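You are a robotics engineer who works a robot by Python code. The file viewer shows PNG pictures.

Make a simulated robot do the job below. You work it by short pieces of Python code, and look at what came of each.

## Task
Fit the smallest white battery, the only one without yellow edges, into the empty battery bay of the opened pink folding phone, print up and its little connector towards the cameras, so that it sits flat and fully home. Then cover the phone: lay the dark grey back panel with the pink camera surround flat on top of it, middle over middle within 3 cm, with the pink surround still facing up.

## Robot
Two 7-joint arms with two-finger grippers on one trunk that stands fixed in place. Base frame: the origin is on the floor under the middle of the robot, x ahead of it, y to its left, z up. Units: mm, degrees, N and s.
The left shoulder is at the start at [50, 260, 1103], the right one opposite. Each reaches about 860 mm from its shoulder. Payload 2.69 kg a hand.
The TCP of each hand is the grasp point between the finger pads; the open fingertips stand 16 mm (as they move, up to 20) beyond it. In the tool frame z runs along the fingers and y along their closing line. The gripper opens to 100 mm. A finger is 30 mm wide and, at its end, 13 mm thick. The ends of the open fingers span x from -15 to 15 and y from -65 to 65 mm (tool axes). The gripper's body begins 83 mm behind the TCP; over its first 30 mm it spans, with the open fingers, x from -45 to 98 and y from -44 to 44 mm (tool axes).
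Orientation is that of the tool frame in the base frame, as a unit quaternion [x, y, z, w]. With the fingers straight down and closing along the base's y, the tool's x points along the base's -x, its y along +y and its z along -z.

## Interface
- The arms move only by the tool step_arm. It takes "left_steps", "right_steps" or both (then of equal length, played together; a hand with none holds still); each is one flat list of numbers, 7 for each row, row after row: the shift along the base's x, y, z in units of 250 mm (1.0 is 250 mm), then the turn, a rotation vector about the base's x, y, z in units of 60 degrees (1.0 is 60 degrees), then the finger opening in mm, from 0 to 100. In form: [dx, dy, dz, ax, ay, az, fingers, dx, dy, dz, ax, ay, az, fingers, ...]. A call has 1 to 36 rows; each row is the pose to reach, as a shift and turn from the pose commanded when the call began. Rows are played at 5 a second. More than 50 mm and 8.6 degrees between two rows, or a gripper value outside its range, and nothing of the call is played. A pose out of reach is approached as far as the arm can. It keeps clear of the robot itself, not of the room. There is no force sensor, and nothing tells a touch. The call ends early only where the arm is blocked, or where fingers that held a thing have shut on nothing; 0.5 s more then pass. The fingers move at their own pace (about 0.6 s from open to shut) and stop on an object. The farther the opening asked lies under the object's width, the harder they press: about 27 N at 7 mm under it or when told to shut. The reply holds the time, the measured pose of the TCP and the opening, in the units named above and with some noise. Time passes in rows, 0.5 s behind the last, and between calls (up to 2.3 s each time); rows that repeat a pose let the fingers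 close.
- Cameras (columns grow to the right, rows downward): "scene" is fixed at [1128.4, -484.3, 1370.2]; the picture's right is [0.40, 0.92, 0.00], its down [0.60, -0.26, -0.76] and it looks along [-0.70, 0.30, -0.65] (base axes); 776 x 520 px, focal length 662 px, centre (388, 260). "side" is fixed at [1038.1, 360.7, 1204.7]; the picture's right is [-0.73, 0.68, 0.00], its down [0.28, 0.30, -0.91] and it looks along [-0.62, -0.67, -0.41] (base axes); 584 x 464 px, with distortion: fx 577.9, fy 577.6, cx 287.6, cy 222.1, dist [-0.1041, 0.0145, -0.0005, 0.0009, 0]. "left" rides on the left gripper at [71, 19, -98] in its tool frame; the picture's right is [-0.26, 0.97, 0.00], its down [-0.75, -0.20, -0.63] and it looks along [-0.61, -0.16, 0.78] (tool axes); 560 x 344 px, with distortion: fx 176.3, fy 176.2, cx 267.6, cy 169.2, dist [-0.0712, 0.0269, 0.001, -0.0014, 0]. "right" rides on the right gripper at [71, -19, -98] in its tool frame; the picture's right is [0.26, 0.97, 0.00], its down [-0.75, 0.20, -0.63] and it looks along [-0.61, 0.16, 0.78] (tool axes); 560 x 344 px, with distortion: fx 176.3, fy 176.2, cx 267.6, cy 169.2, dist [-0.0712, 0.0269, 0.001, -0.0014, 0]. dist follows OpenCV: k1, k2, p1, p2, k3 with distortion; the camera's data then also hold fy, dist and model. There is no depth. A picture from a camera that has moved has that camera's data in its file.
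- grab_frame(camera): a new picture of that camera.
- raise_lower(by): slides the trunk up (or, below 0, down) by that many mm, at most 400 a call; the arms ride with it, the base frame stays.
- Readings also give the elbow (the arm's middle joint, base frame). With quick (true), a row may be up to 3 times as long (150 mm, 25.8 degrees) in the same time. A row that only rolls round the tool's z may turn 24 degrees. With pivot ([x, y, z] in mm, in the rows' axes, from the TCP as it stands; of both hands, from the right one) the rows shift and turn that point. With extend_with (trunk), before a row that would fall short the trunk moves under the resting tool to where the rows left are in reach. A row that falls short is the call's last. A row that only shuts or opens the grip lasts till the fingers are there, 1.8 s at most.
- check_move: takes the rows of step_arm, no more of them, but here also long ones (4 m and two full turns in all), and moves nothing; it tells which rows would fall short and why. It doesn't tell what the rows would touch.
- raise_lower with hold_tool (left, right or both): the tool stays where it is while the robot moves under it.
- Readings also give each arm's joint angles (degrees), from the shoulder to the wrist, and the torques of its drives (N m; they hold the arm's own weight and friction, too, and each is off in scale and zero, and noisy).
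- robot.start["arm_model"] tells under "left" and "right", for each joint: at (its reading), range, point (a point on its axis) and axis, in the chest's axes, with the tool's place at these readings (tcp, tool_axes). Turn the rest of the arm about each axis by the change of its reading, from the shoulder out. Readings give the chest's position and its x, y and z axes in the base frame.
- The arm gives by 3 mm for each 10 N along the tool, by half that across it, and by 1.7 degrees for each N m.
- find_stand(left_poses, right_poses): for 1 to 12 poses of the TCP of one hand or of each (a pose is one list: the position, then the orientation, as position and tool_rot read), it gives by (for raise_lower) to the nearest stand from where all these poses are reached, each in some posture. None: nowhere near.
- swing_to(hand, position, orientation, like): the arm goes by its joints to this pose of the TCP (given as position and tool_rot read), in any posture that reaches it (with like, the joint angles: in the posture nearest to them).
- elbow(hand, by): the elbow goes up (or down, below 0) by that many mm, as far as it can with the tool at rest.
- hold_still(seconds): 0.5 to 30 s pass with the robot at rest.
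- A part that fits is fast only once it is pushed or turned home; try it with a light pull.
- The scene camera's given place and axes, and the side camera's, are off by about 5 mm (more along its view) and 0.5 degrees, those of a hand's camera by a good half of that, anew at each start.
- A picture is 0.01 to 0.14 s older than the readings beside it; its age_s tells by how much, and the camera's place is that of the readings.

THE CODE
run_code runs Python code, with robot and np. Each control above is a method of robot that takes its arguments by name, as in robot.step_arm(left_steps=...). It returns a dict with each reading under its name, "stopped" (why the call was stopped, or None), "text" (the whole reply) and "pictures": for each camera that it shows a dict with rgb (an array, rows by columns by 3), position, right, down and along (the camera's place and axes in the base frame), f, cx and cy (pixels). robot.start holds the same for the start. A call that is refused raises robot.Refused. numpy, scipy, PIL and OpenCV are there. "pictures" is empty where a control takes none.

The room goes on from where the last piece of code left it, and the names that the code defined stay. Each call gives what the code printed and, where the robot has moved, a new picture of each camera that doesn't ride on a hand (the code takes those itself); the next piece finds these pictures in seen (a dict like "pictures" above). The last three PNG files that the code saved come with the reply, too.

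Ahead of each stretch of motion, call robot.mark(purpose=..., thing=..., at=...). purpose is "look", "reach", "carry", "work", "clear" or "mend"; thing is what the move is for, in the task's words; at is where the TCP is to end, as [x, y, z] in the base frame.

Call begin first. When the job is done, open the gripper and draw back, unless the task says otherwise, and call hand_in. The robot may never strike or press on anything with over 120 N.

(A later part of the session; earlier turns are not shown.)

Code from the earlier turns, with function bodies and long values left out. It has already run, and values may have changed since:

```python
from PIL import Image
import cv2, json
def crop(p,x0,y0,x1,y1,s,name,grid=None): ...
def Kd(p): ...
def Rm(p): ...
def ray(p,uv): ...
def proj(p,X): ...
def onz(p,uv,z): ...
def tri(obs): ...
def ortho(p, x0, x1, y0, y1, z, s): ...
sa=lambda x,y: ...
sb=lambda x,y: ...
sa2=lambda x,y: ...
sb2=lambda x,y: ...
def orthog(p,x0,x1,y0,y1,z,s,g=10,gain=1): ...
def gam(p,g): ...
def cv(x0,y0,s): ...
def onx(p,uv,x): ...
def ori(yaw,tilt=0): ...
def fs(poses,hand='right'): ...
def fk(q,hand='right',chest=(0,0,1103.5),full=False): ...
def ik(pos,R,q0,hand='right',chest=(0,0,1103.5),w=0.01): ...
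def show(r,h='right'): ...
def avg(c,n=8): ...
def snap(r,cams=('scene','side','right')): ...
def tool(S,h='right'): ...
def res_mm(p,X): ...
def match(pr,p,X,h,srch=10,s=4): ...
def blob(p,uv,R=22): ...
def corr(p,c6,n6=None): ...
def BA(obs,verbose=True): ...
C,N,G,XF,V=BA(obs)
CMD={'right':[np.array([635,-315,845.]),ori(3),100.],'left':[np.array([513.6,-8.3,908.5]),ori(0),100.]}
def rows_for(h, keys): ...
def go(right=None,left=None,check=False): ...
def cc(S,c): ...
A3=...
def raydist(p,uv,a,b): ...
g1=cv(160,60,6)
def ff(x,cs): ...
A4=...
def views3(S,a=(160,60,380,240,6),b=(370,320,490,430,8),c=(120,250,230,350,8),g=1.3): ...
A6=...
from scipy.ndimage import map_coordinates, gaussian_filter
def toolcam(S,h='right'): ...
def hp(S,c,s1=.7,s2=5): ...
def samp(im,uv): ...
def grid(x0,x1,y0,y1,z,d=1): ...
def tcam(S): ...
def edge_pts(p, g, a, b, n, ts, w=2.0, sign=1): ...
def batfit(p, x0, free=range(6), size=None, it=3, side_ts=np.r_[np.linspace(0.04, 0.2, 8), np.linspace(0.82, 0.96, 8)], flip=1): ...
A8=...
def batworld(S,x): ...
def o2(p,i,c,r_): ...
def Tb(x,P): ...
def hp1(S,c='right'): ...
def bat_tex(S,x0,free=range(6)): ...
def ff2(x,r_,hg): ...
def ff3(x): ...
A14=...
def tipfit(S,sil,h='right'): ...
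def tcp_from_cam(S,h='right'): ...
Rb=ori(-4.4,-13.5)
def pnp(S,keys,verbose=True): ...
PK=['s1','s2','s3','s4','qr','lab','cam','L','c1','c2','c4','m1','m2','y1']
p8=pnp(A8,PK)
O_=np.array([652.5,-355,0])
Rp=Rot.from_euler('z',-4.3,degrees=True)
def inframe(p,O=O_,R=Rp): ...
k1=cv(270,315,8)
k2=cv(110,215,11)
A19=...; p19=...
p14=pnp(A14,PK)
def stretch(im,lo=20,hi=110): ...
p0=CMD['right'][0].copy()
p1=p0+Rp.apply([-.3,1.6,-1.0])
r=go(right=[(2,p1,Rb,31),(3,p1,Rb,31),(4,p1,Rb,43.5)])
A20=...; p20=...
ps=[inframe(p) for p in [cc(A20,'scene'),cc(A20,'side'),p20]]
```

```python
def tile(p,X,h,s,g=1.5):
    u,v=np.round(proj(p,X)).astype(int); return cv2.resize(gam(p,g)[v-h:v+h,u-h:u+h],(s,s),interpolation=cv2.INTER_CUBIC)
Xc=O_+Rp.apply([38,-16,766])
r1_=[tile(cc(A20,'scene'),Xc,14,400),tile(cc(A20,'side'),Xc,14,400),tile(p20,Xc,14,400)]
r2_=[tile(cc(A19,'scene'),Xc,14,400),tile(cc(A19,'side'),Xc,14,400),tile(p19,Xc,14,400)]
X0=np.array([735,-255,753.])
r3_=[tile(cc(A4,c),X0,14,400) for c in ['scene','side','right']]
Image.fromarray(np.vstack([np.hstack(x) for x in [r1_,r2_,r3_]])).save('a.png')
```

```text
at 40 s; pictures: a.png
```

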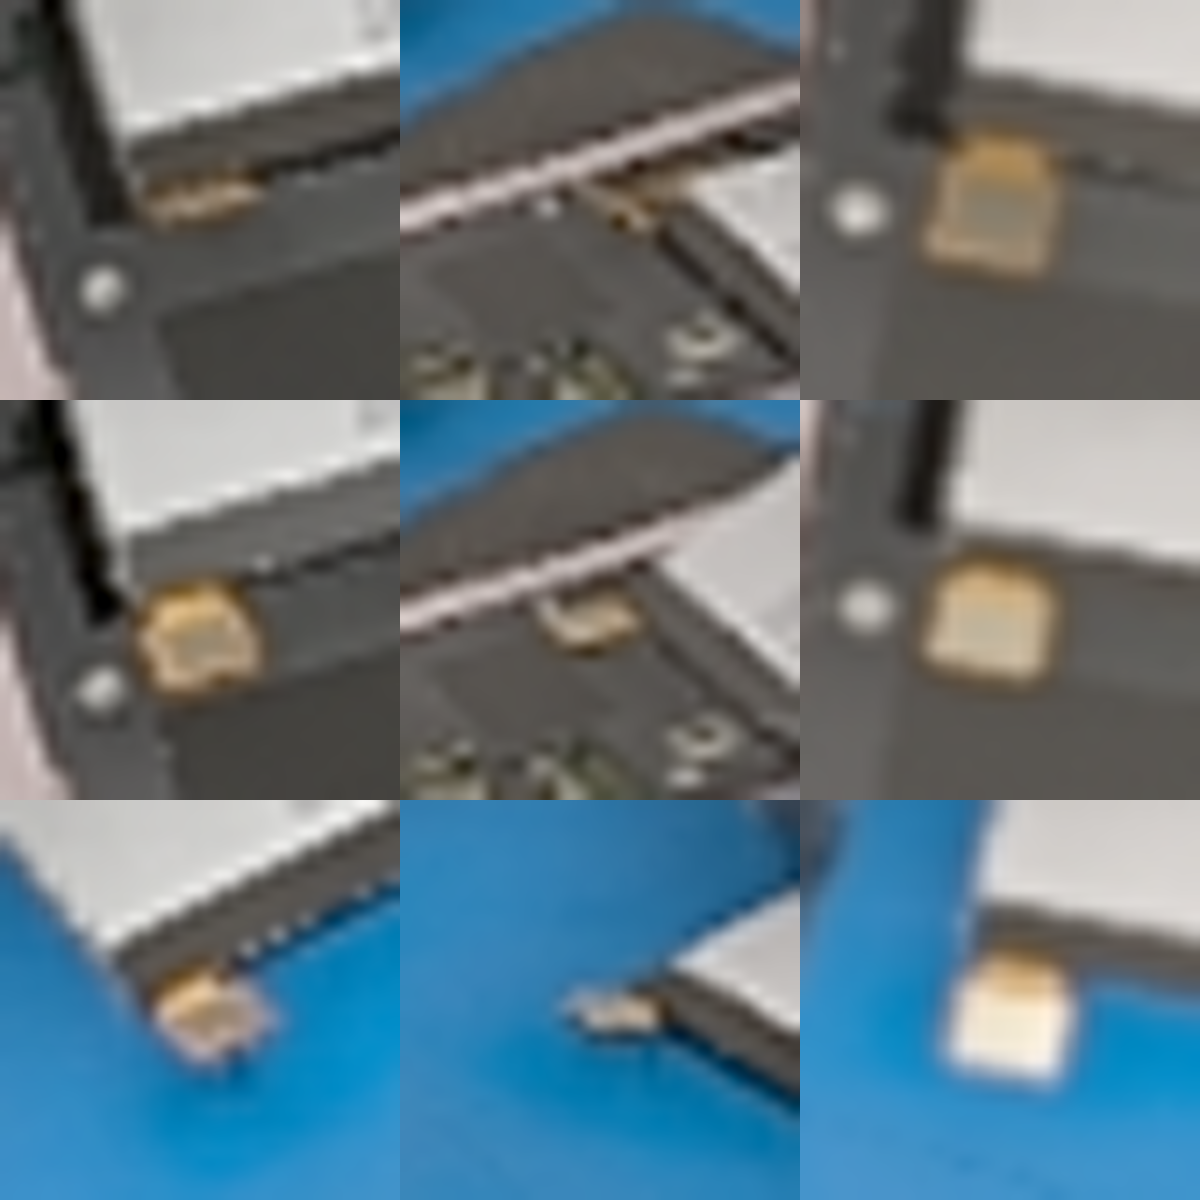

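```python
def PH(x,y,z): return O_+Rp.apply([x,y,z])
robot.mark(purpose='work',thing='smallest white battery',at=[654,-355,786])
r=go(right=[(2,PH(-14,0,797),ori(-4.3,-11),43.5),(5,PH(1,0,793),ori(-4.3,-1),15),(6,PH(1.5,0,788),ori(-4.3,0),15),(9,PH(1.5,0,777),ori(-4.3,0),15)])
if r:
    A21=snap(r); views3(A21,b=(270,315,390,445,8),c=(110,215,220,305,11),g=1.6)
    p21=pnp(A21,PK)
```

```text
stopped None t 41.8
 pos [654.5, -354.5, 782.7] rot [ 0.11 -0.23 -4.13] w 15.1
 q [89.6, 32.2, -88.9, 47.0, 89.3, -90.3, 19.0] tau [11.48, 0.82, 2.61, 1.36, 0.13, 0.53, -0.06] chest [-0.7, 1.3, 985.9]
 cmd [ 654.   -355.11  777.  ] err [0.5  0.61 5.7 ]
['s1', 's2', 's3', 'qr', 'lab', 'cam', 'L', 'c1', 'c2', 'c4', 'm1', 'y1'] [-0.61 -0.53 -0.75 -0.08 -0.03  0.02] 0.1906604095716451
at 42 s; pictures: scene, side, a.png, b.png, c.png
```

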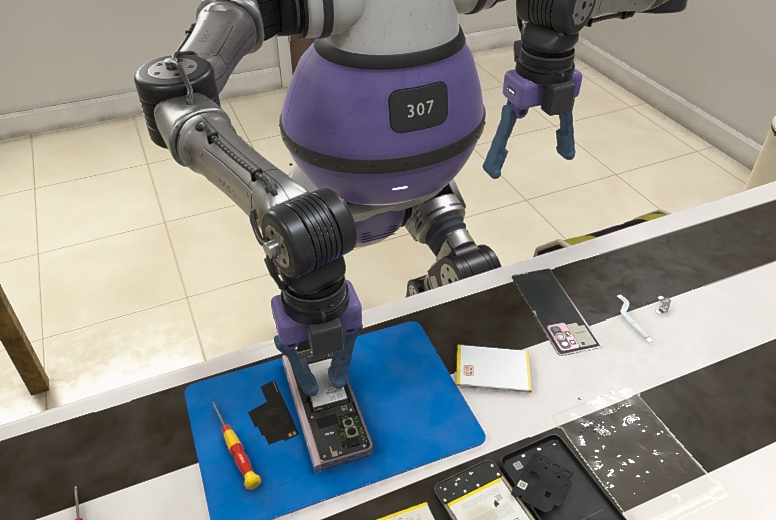

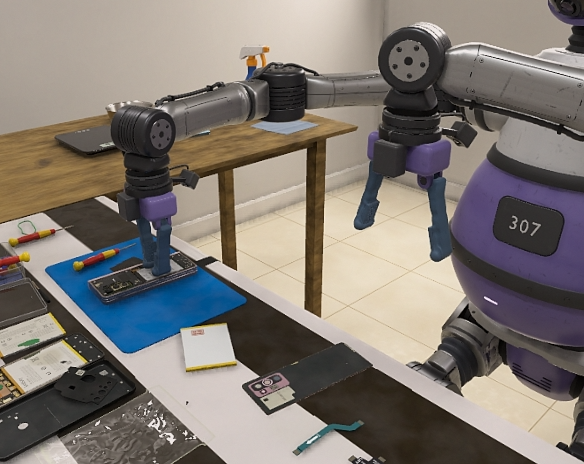

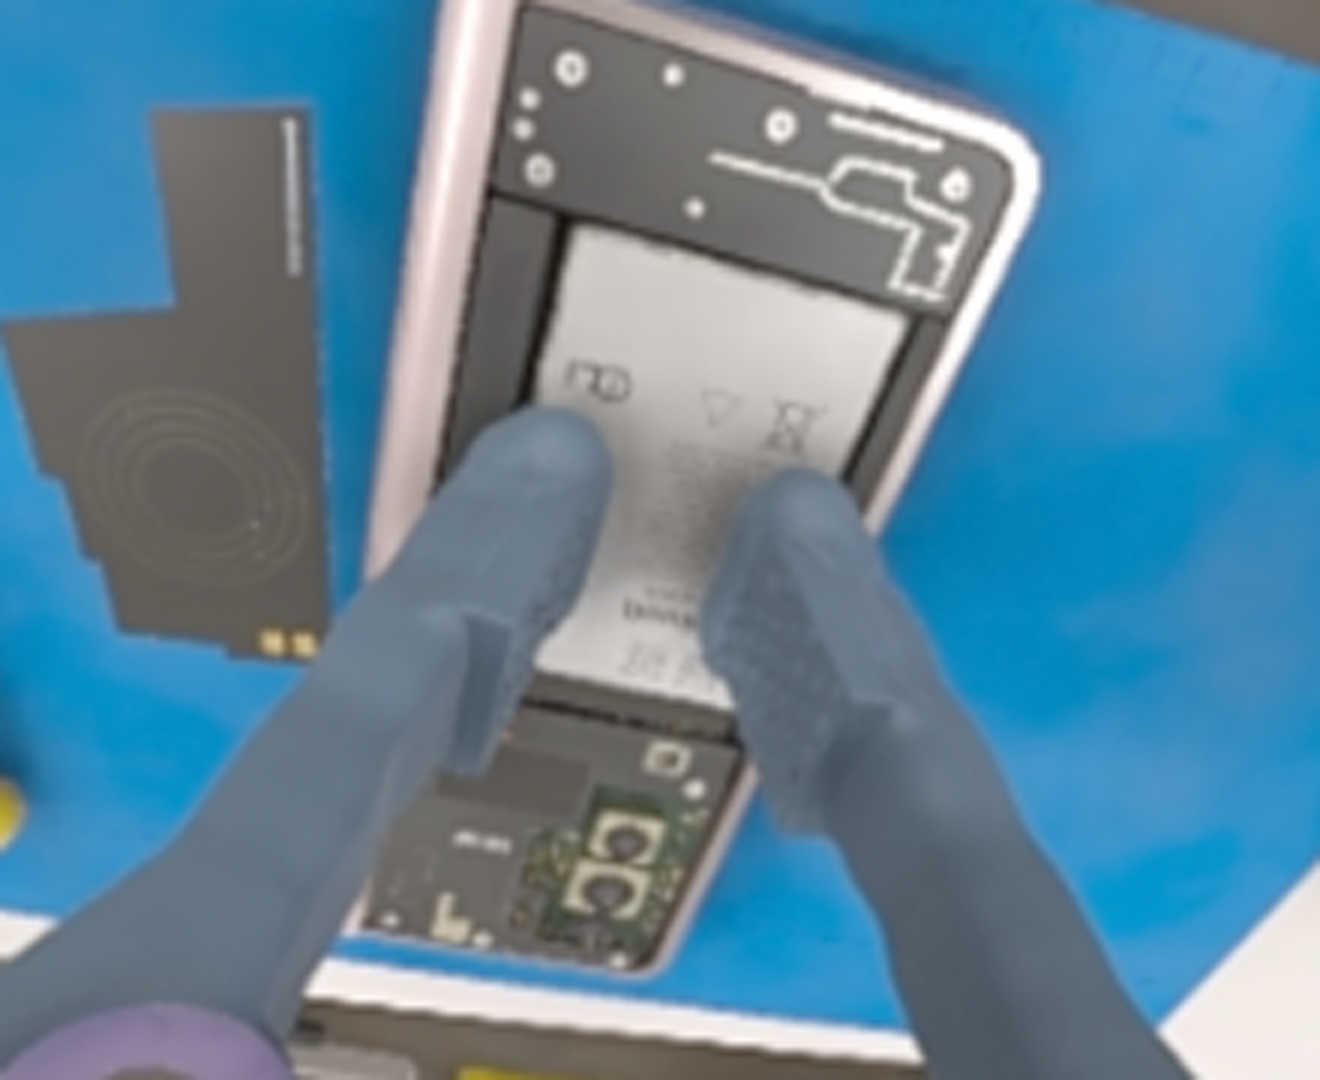

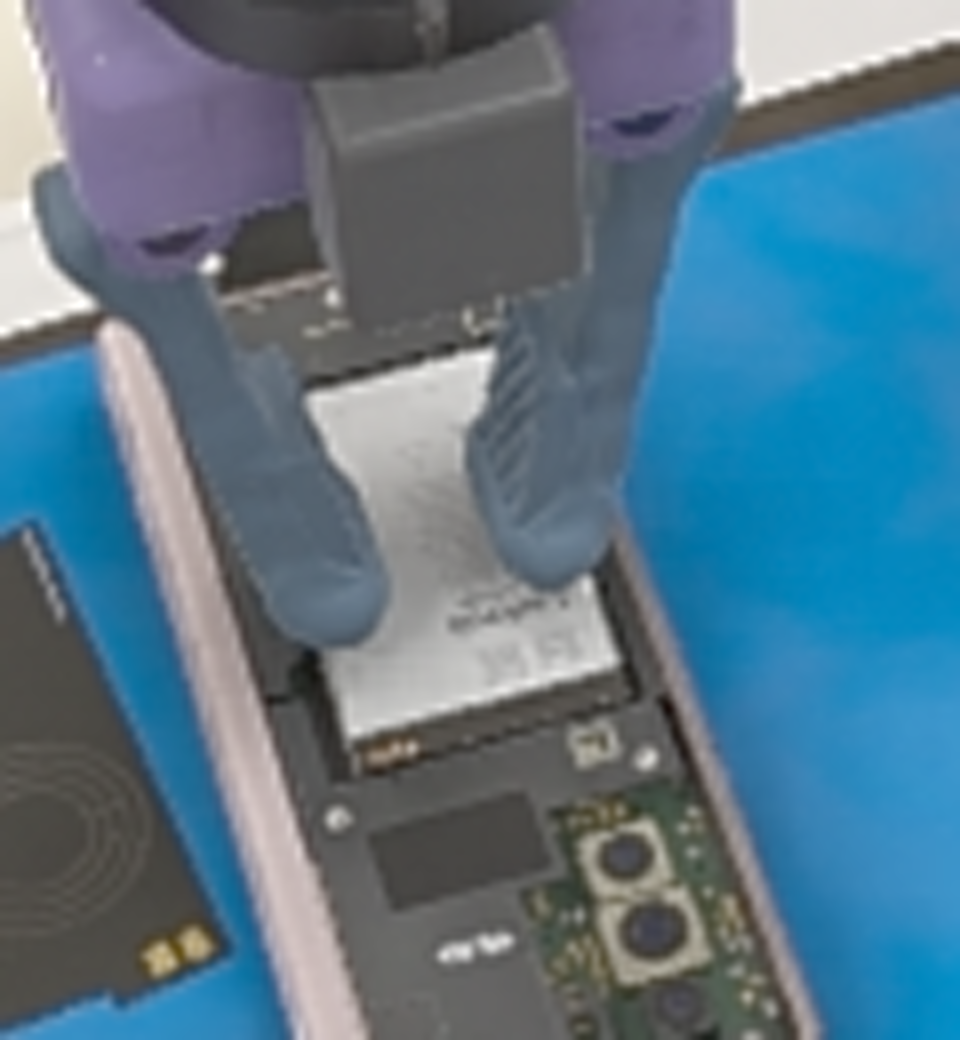

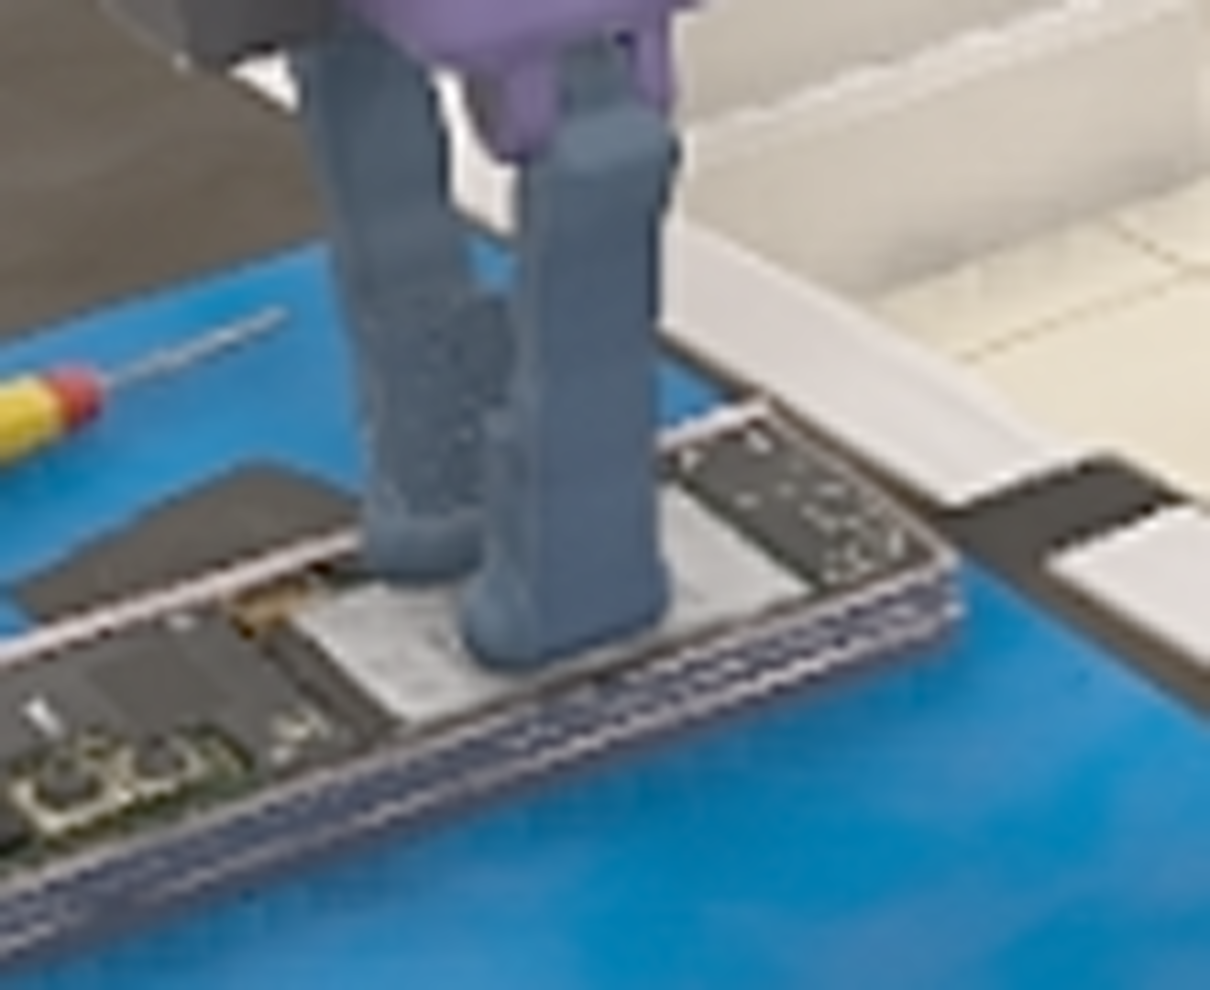

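```python
robot.mark(purpose='clear',thing='smallest white battery',at=[652,-348,808])
r=go(right=[(3,PH(1.5,0,792),ori(-4.3,0),15),(6,PH(-1,7,808),ori(-4.5,0),30)])
if r:
    A22=snap(r); views3(A22,a=(150,40,370,220,6),b=(270,315,390,445,8),c=(110,215,220,305,11),g=1.6)
    p22=pnp(A22,PK)
    ps=[inframe(p) for p in [cc(A22,'scene'),cc(A22,'side'),p22]]
    Image.fromarray(np.hstack([orthog(p,-60,55,-36,32,763.8,7,g=10,gain=1.7) for p in ps])).save('b.png')
```

```text
stopped None t 44.0
 pos [653.5, -348.8, 807.3] rot [ 0.    0.11 -4.59] w 30.2
 q [91.6, 32.0, -88.0, 47.9, 89.2, -93.1, 20.6] tau [19.43, 0.73, 5.23, 1.2, -0.19, 0.18, -0.01] chest [0.5, 0.8, 986.4]
 cmd [ 652.03 -347.94  808.  ] err [ 1.47 -0.86 -0.7 ]
['s1', 's2', 's3', 'qr', 'lab', 'cam', 'L', 'c1', 'c2', 'c4', 'm1', 'y1'] [-0.05 -0.44 -1.29 -0.03 -0.12  0.03] 0.2226404336788564
at 44 s; pictures: scene, side, a.png, c.png, b.png
```

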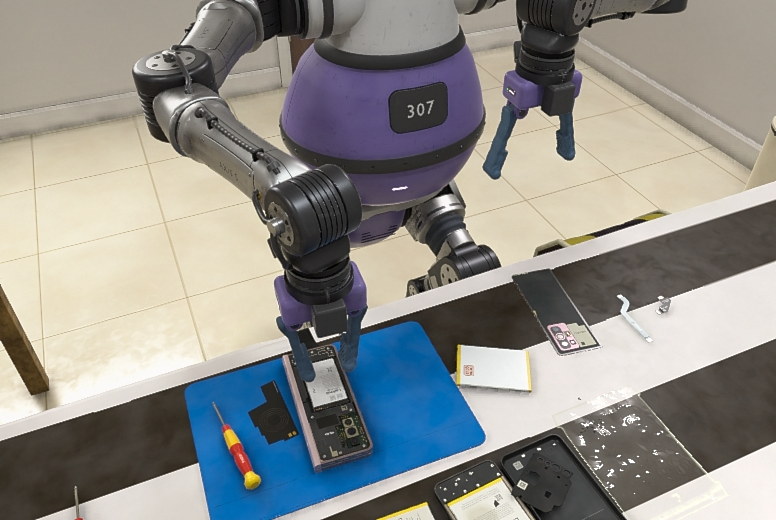

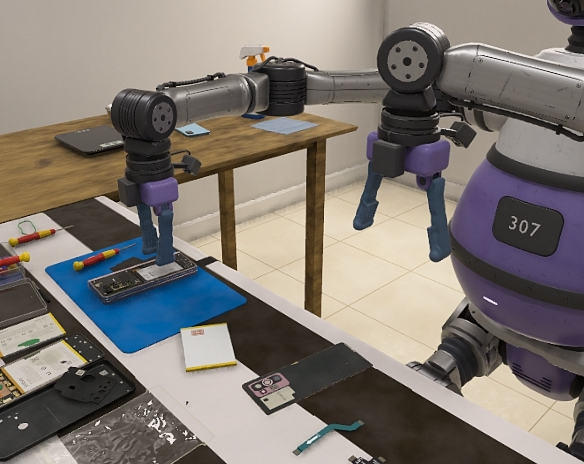

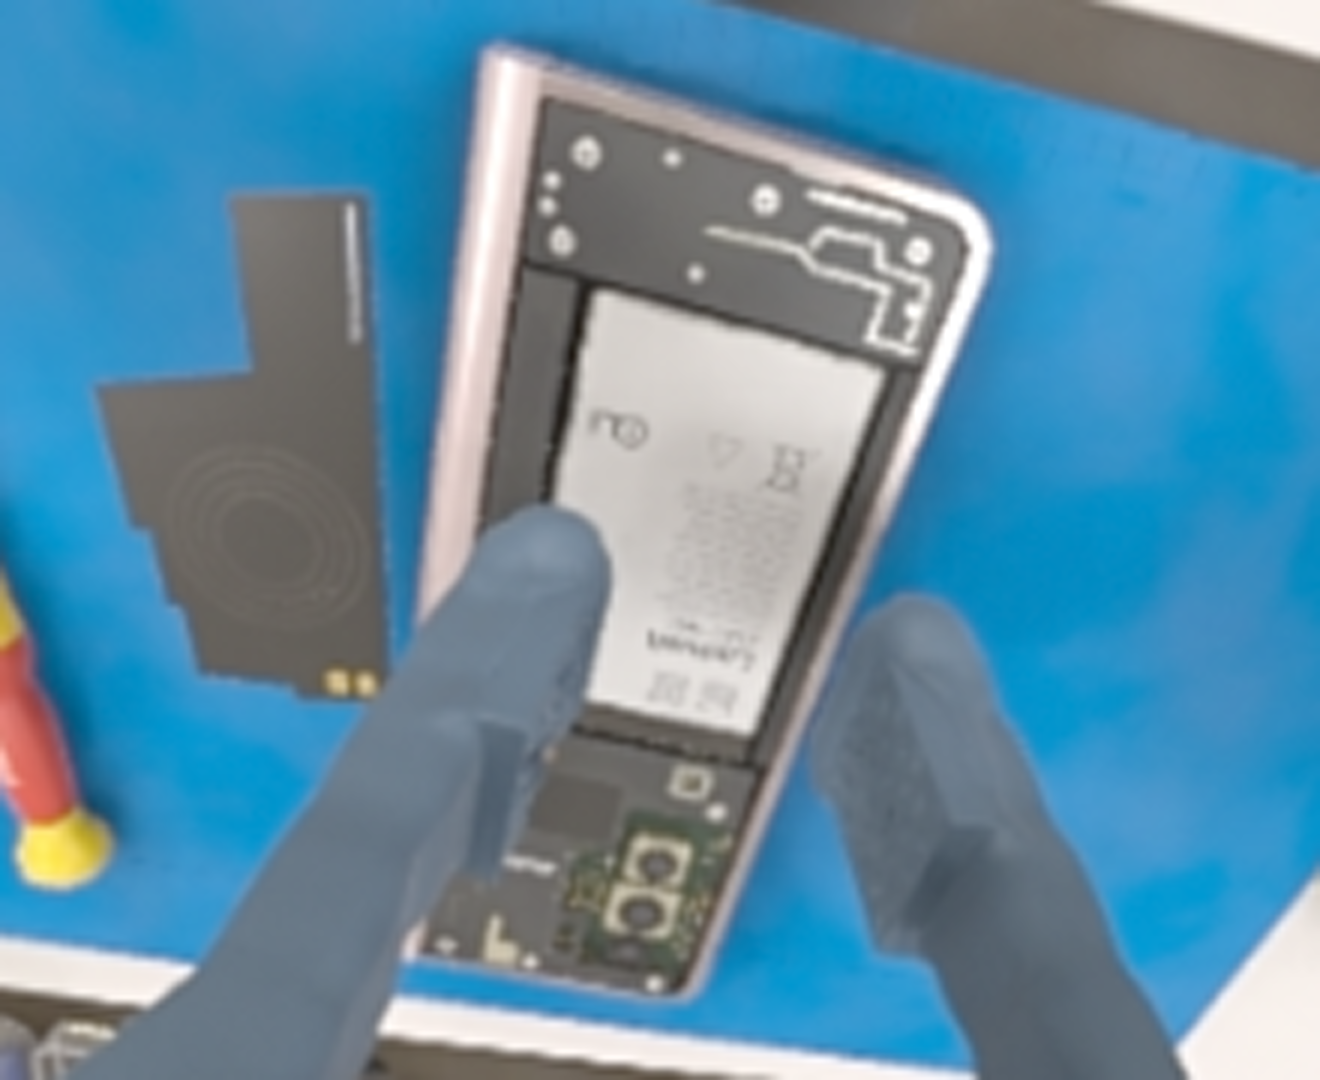

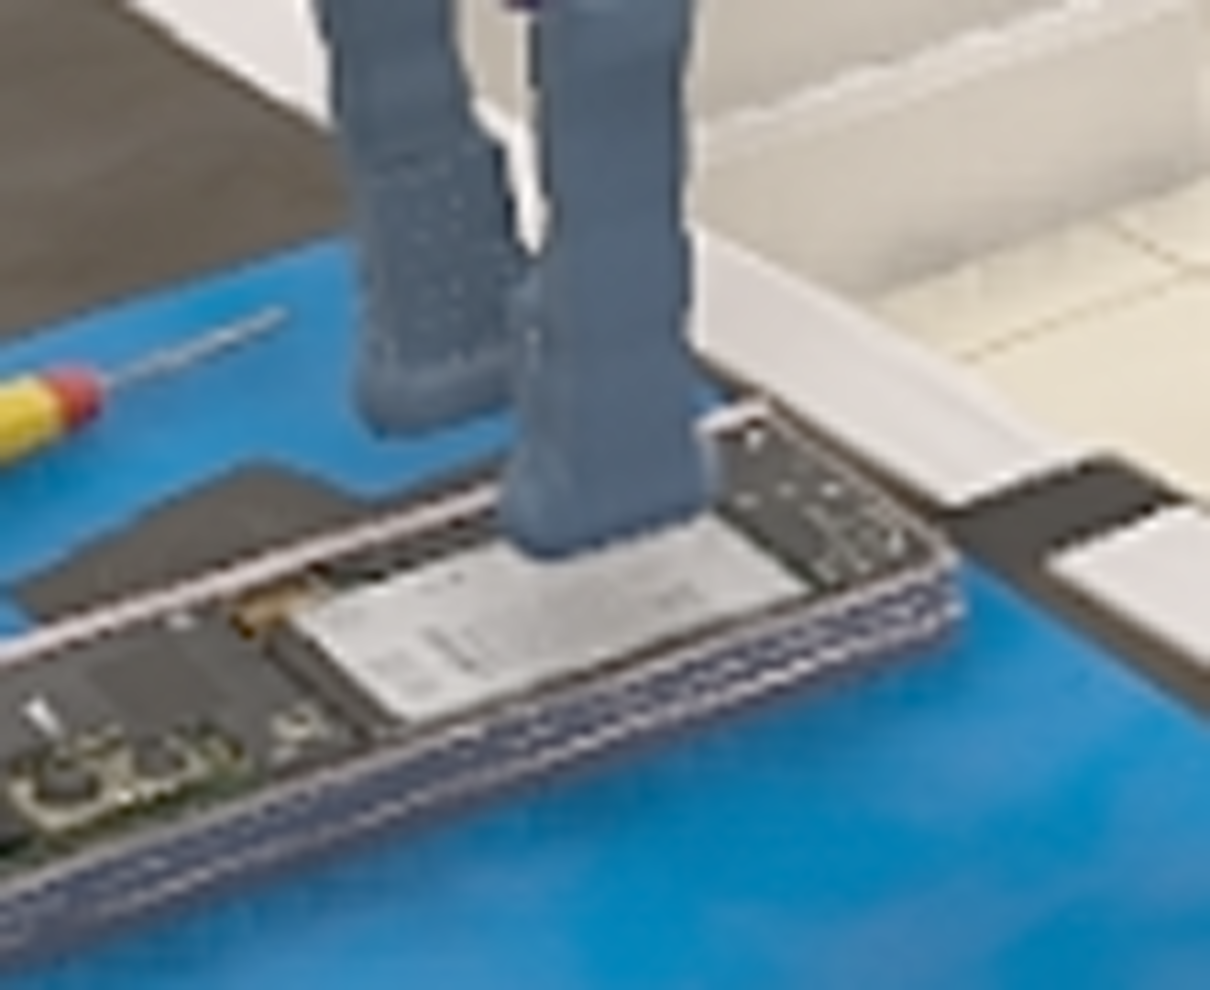

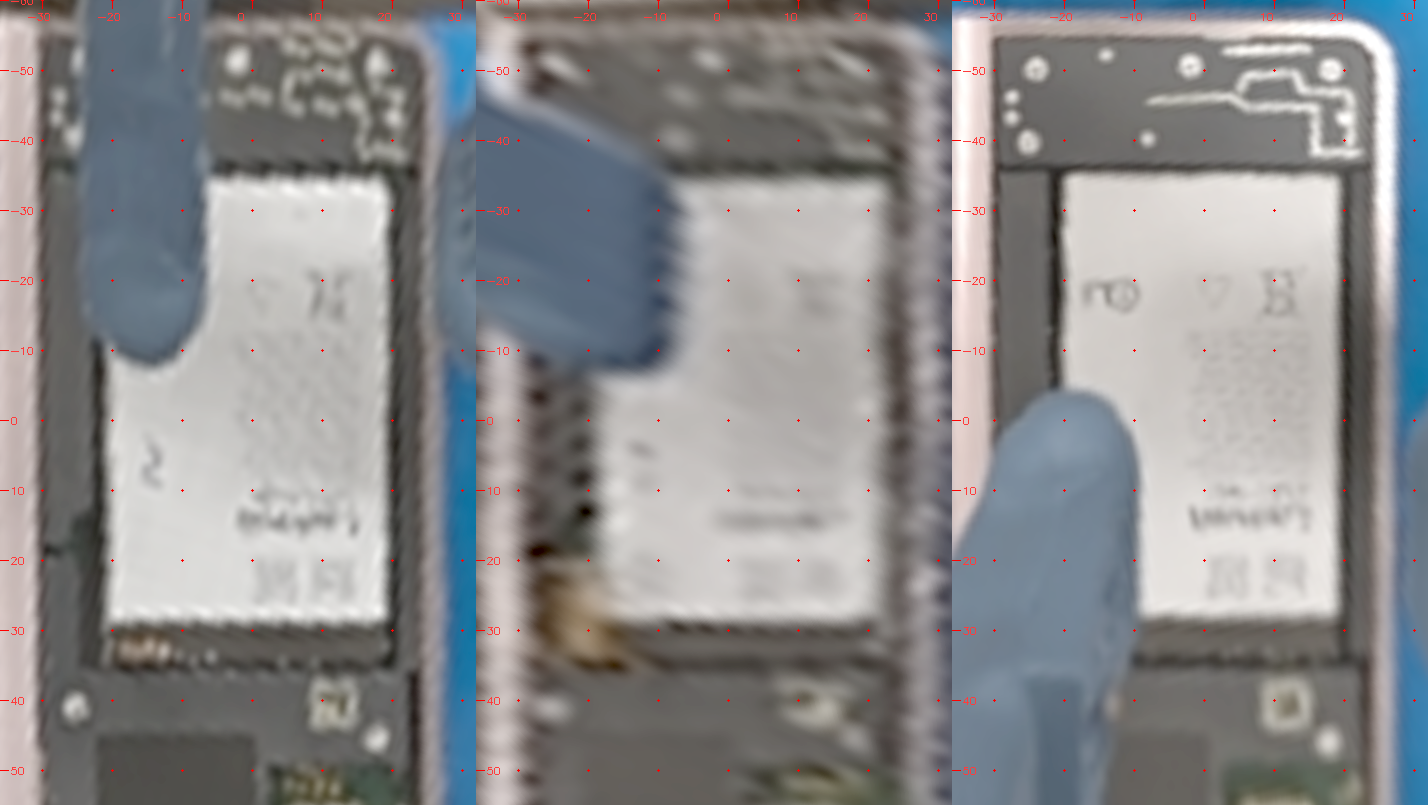

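```python
for nm,S,ph in [('before',A20,p20),('after',A22,p22)]:
    for X in [(-18,10),(17,8),(26,12)]:
        Xw=PH(*X,763.6); o=[(ph,proj(ph,Xw))]
        for c in ['scene']:
            uv,sc,d=match(ph,cc(S,c),Xw,7,3); o.append((cc(S,c),uv))
        print(nm,X,round(tri(o)[0][2],2),round(float(sc),2))
robot.mark(purpose='reach',thing='dark grey back panel',at=[628,-26,772])
r=go(right=[(4,(640,-270,822),ori(-5.5),30),(10,(628,-65,805),ori(-8),30),(14,(627.5,-26.3,779),ori(-8.5),30)],
     left=[(8,(470,185,925),ori(0),100),(14,(470,185,925),ori(0),100)])
if r:
    A23=snap(r); views3(A23,a=(150,20,390,240,5),b=(490,240,630,370,7),c=(230,300,390,425,7),g=1.3)
    Image.fromarray(np.hstack([orthog(cc(A23,c),540,740,-90,30,748,4,g=20,gain=1.4) for c in ['scene','side','right']])).save('b.png')
```

```text
before (-18, 10) 765.15 0.91
before (17, 8) 764.54 0.91
before (26, 12) 764.36 0.99
after (-18, 10) 764.21 0.94
after (17, 8) 763.31 0.92
after (26, 12) 763.17 0.99
stopped None t 47.0
 pos [627.5, -26.0, 778.2] rot [-0.11  0.11 -8.26] w 30.2
 q [89.9, -1.8, -90.3, 41.0, 90.1, -89.8, 51.0] tau [19.96, 1.97, 4.99, 1.03, -0.19, 0.14, -0.02] chest [-0.4, -0.2, 984.6]
 cmd [627.5 -26.3 779. ] err [ 0.   0.3 -0.8]
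stopped None t 47.0
 pos [471.1, 184.6, 923.5] rot [ 0.   -0.11  0.11] w 100.0
 q [103.2, 38.8, -82.6, 99.3, -77.0, 103.6, -117.3] tau [16.46, -0.45, 7.61, -0.8, 0.17, 0.02, 0.07] chest [-0.4, -0.2, 984.6]
 cmd [470. 185. 925.] err [ 1.1 -0.4 -1.5]
at 47 s; pictures: scene, side, a.png, c.png, b.png
```

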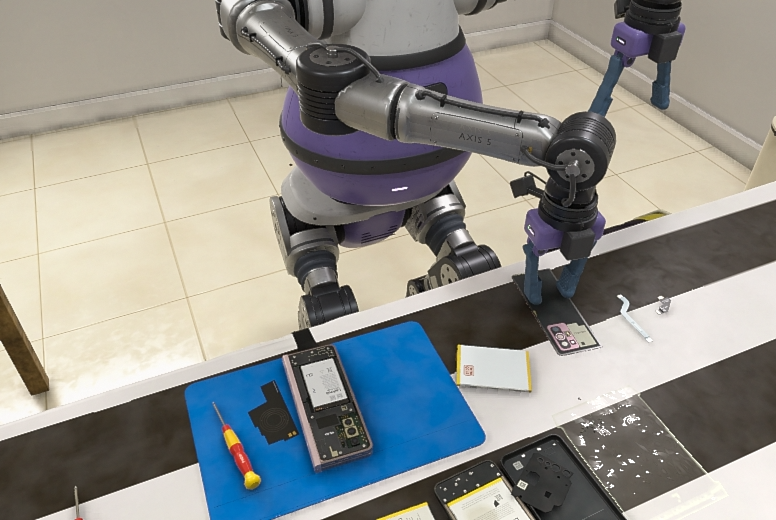

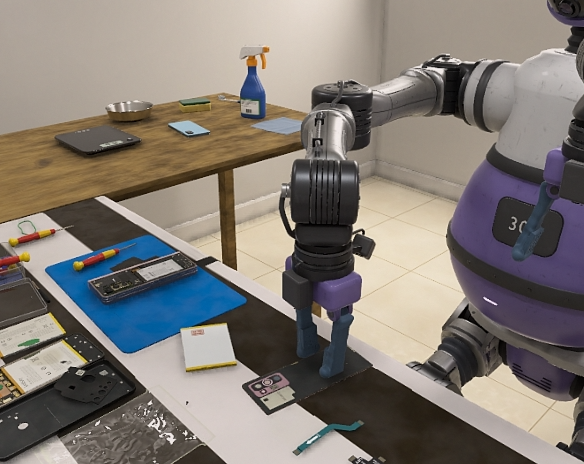

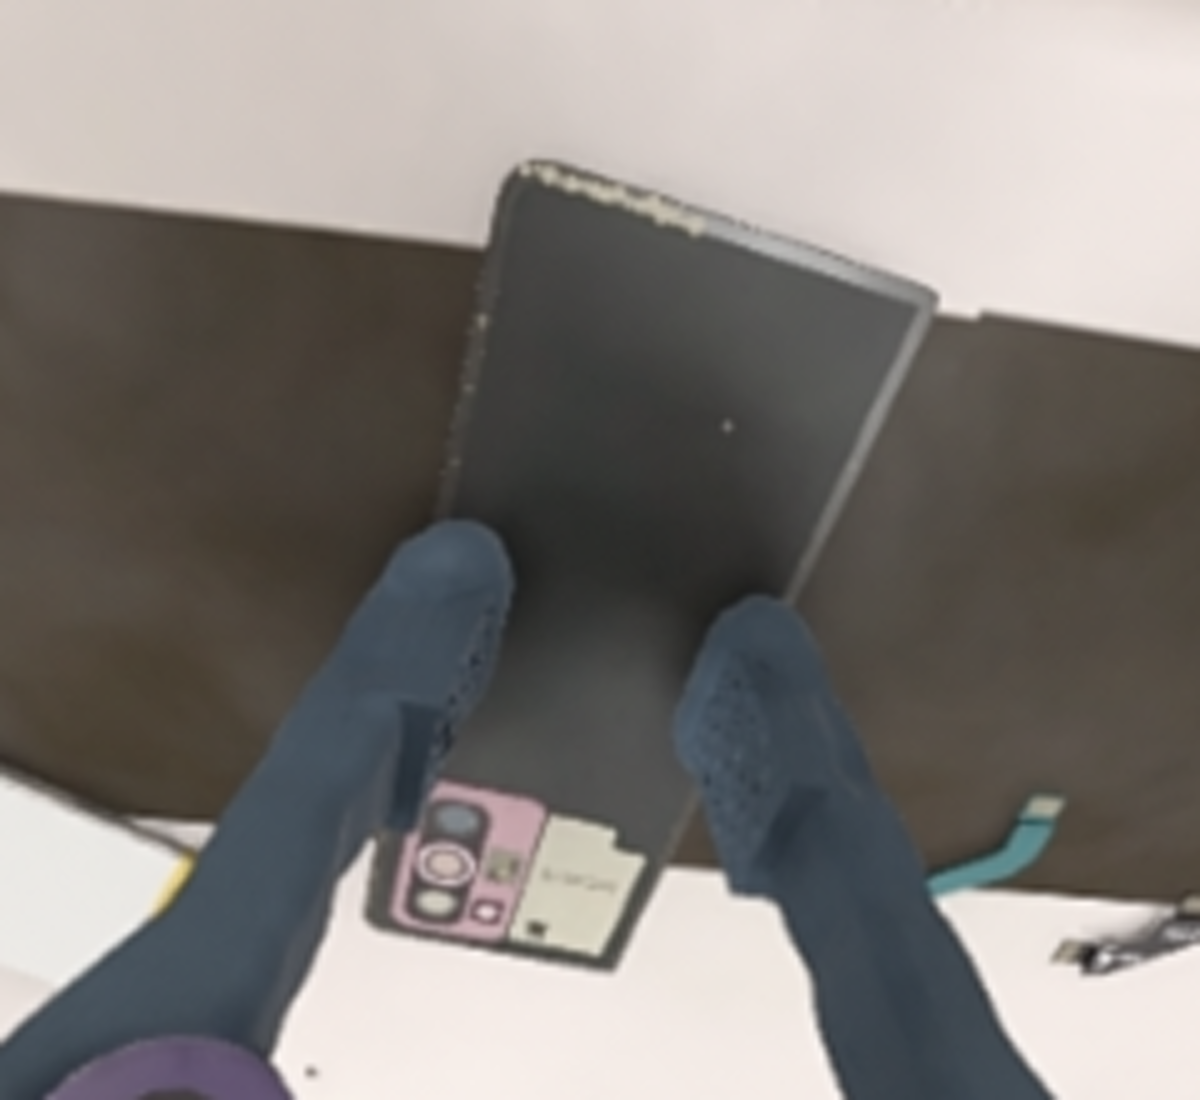

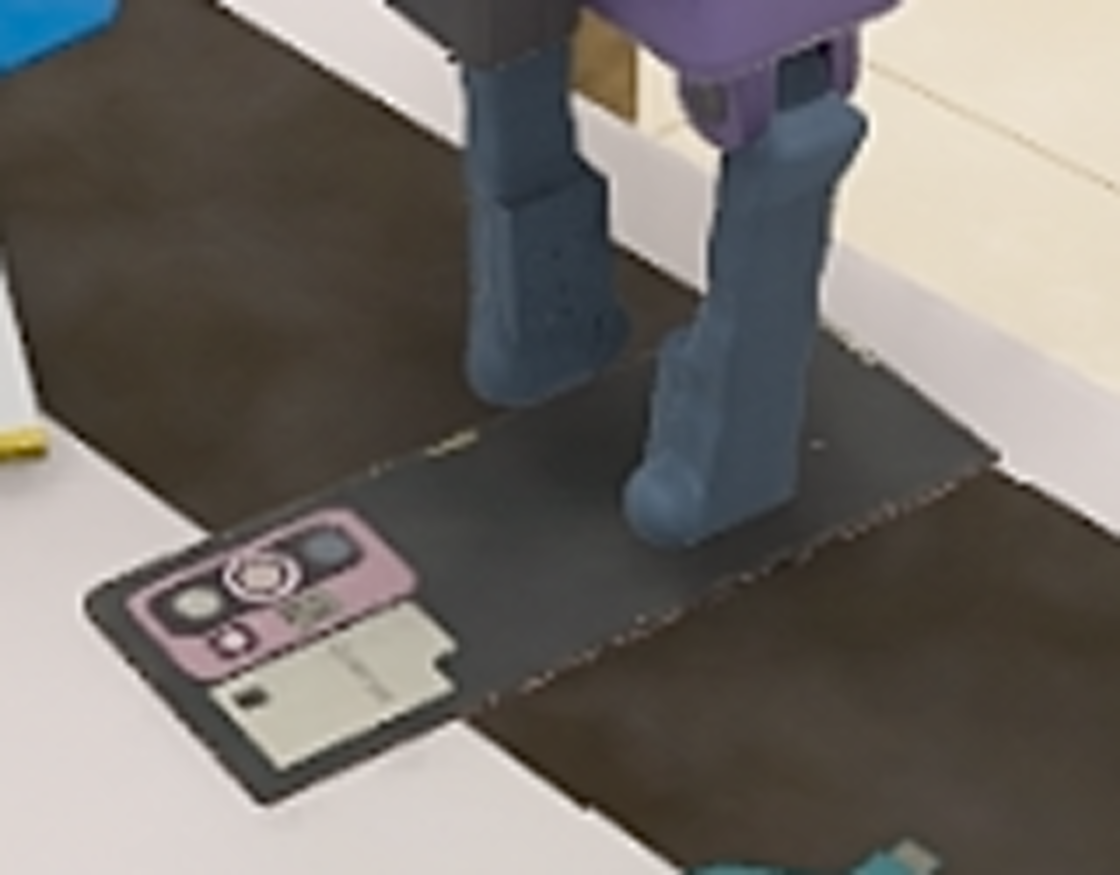

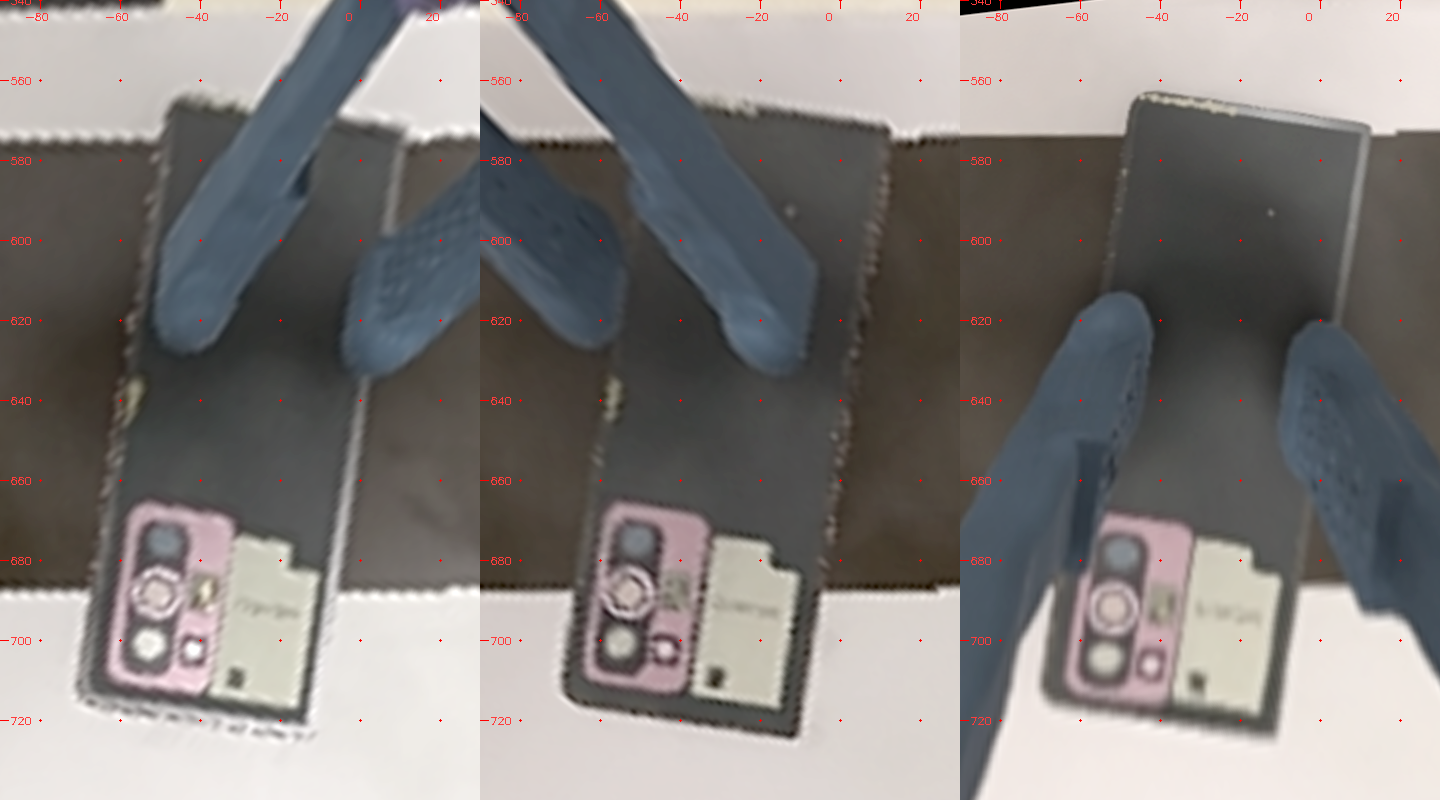

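```python
p4=pnp(A4,PK,False); p6=pnp(A6,PK,False); p3=pnp(A3,PK,False)
def prof(p,axis,rng_,other,z=763.8):
    q=inframe(p); ts=np.arange(*rng_,.5); out=[]
    for t_ in ts:
        P=np.array([[t_,o,z] if axis==0 else [o,t_,z] for o in other]); uv=proj(q,P)
        out.append([map_coordinates(p['f32'][...,k],[uv[:,1],uv[:,0]],order=1).mean() for k in range(3)])
    return ts,np.array(out),q['position']
for n,p in [('p4',p4),('p8',p8),('r2',V['r2'])]:
    ts,o,c=prof(p,0,(28,39),np.arange(-18,2,.5)); print(n,'far wall, cam',c); print(ts); print(o[:,0].round(0)); print((o[:,1]-o[:,0]).round(1))
for n,p in [('p8',p8)]:
    ts,o,c=prof(p,1,(-25,-13),np.arange(-25,5,.5)); print(n,'side wall, cam',c); print(ts); print(o[:,0].round(0)); print((o[:,1]-o[:,0]).round(1))
ts,o,c=prof(V['scene'],0,(-40,-28),np.arange(-18,10,.5)); print('scene near wall, cam',c); print(ts); print(o[:,0].round(0)); print((o[:,1]-o[:,0]).round(1))
crop(gam(A8['right'],2),0,0,200,200,6,'a.png')
```

```text
p4 far wall, cam [-39.82  77.63 869.84]
[28.  28.5 29.  29.5 30.  30.5 31.  31.5 32.  32.5 33.  33.5 34.  34.5 35.  35.5 36.  36.5 37.  37.5 38.  38.5]
[67. 67. 66. 64. 62. 59. 56. 53. 49. 45. 42. 36. 29. 25. 33. 50. 64. 71. 71. 69. 67. 67.]
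[-4.7 -4.7 -4.6 -4.5 -4.4 -4.3 -4.  -3.7 -3.3 -2.7 -1.8 -0.8 -0.   0.1 -0.5 -1.4 -2.2 -2.6 -2.8 -2.8 -2.6 -2.5]
p8 far wall, cam [-68.9   77.06 870.75]
[28.  28.5 29.  29.5 30.  30.5 31.  31.5 32.  32.5 33.  33.5 34.  34.5 35.  35.5 36.  36.5 37.  37.5 38.  38.5]
[61. 59. 57. 55. 53. 51. 48. 44. 40. 35. 30. 25. 23. 26. 35. 47. 58. 64. 66. 65. 64. 63.]
[-4.8 -4.7 -4.5 -4.4 -4.1 -3.8 -3.3 -2.5 -1.5 -0.4  0.5  0.9  0.9  0.4 -0.3 -1.  -1.6 -2.  -2.3 -2.3 -2.3 -2.3]
r2 far wall, cam [-90.43   8.78 944.32]
[28.  28.5 29.  29.5 30.  30.5 31.  31.5 32.  32.5 33.  33.5 34.  34.5 35.  35.5 36.  36.5 37.  37.5 38.  38.5]
[60. 59. 58. 57. 55. 54. 53. 51. 50. 48. 45. 42. 41. 41. 44. 50. 55. 60. 63. 64. 64. 63.]
[-4.2 -4.1 -4.  -3.9 -3.8 -3.7 -3.5 -3.1 -2.7 -2.3 -1.8 -1.4 -1.1 -0.9 -0.8 -0.8 -0.8 -1.  -1.1 -1.2 -1.4 -1.5]
p8 side wall, cam [-68.9   77.06 870.75]
[-25.  -24.5 -24.  -23.5 -23.  -22.5 -22.  -21.5 -21.  -20.5 -20.  -19.5 -19.  -18.5 -18.  -17.5 -17.  -16.5 -16.  -15.5 -15.  -14.5 -14.  -13.5]
[81. 80. 79. 81. 82. 81. 69. 39. 17. 18. 27. 34. 39. 45. 50. 57. 63. 68. 72. 75. 77. 78. 79. 80.]
[-2.9 -2.9 -3.  -3.1 -3.2 -2.9 -2.2 -1.   0.3  0.6 -0.5 -1.9 -2.8 -3.3 -3.6 -4.  -4.3 -4.5 -4.8 -5.  -5.1 -5.2 -5.3 -5.4]
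scene near wall, cam [ 484.47  -93.1  1371.35]
[-40.  -39.5 -39.  -38.5 -38.  -37.5 -37.  -36.5 -36.  -35.5 -35.  -34.5 -34.  -33.5 -33.  -32.5 -32.  -31.5 -31.  -30.5 -30.  -29.5 -29.  -28.5]
[60. 61. 61. 61. 61. 58. 52. 43. 36. 32. 31. 31. 30. 30. 32. 36. 40. 43. 45. 46. 47. 48. 49. 50.]
[-0.6 -0.5 -0.4 -0.2  0.1  0.6  1.1  1.7  2.3  2.8  3.   3.   2.7  2.1  1.3  0.5 -0.4 -1.1 -1.7 -2.2 -2.5 -2.7 -2.8 -2.9]
at 47 s; pictures: a.png
```

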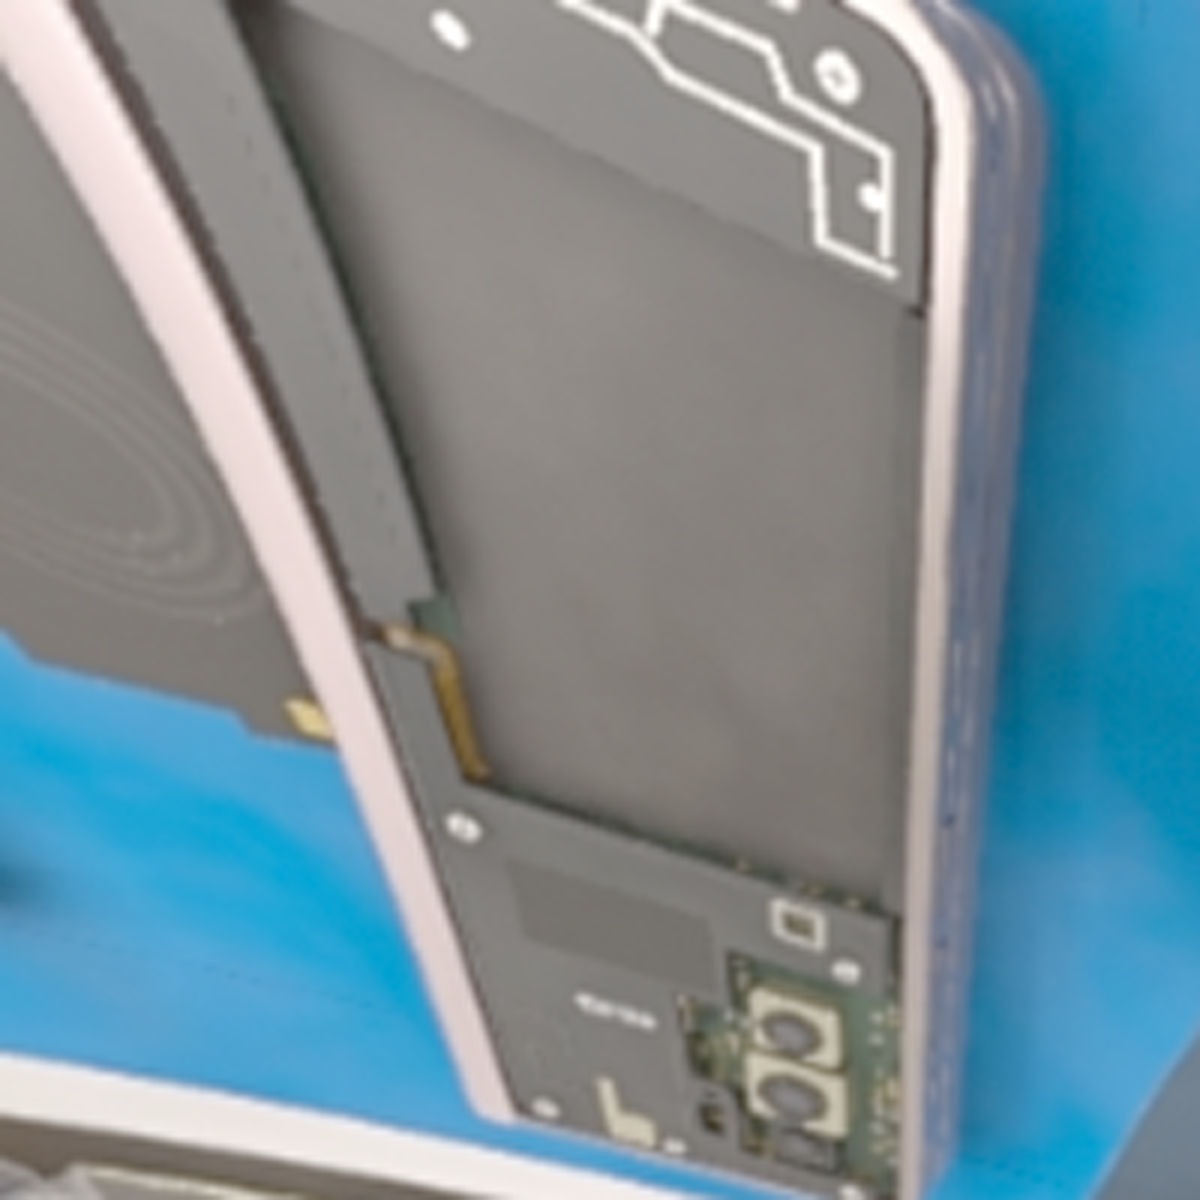

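```python
robot.mark(purpose='work',thing='dark grey back panel',at=[564,-30,771])
r=go(right=[(3,(627.5,-26.3,767.5),ori(-8.4),30),(11,(564,-30,767.5),ori(0),30)])
if r:
    A24=snap(r); views3(A24,a=(150,20,390,240,5),b=(490,240,630,370,7),c=(260,280,420,405,7),g=1.3)
    Image.fromarray(np.hstack([orthog(cc(A24,c),490,690,-90,30,748,4,g=20,gain=1.4) for c in ['scene','side','right']])).save('b.png')
```

```text
stopped None t 49.6
 pos [566.2, -31.7, 770.0] rot [ 0.11 -0.34 -0.23] w 30.2
 q [88.5, 9.0, -89.5, 67.2, 88.2, -89.4, 58.3] tau [14.47, 2.01, 4.27, 1.51, 0.28, -0.24, -0.05] chest [-0.8, -0.2, 984.6]
 cmd [564.  -30.  767.5] err [ 2.2 -1.7  2.5]
at 50 s; pictures: scene, side, a.png, c.png, b.png
```

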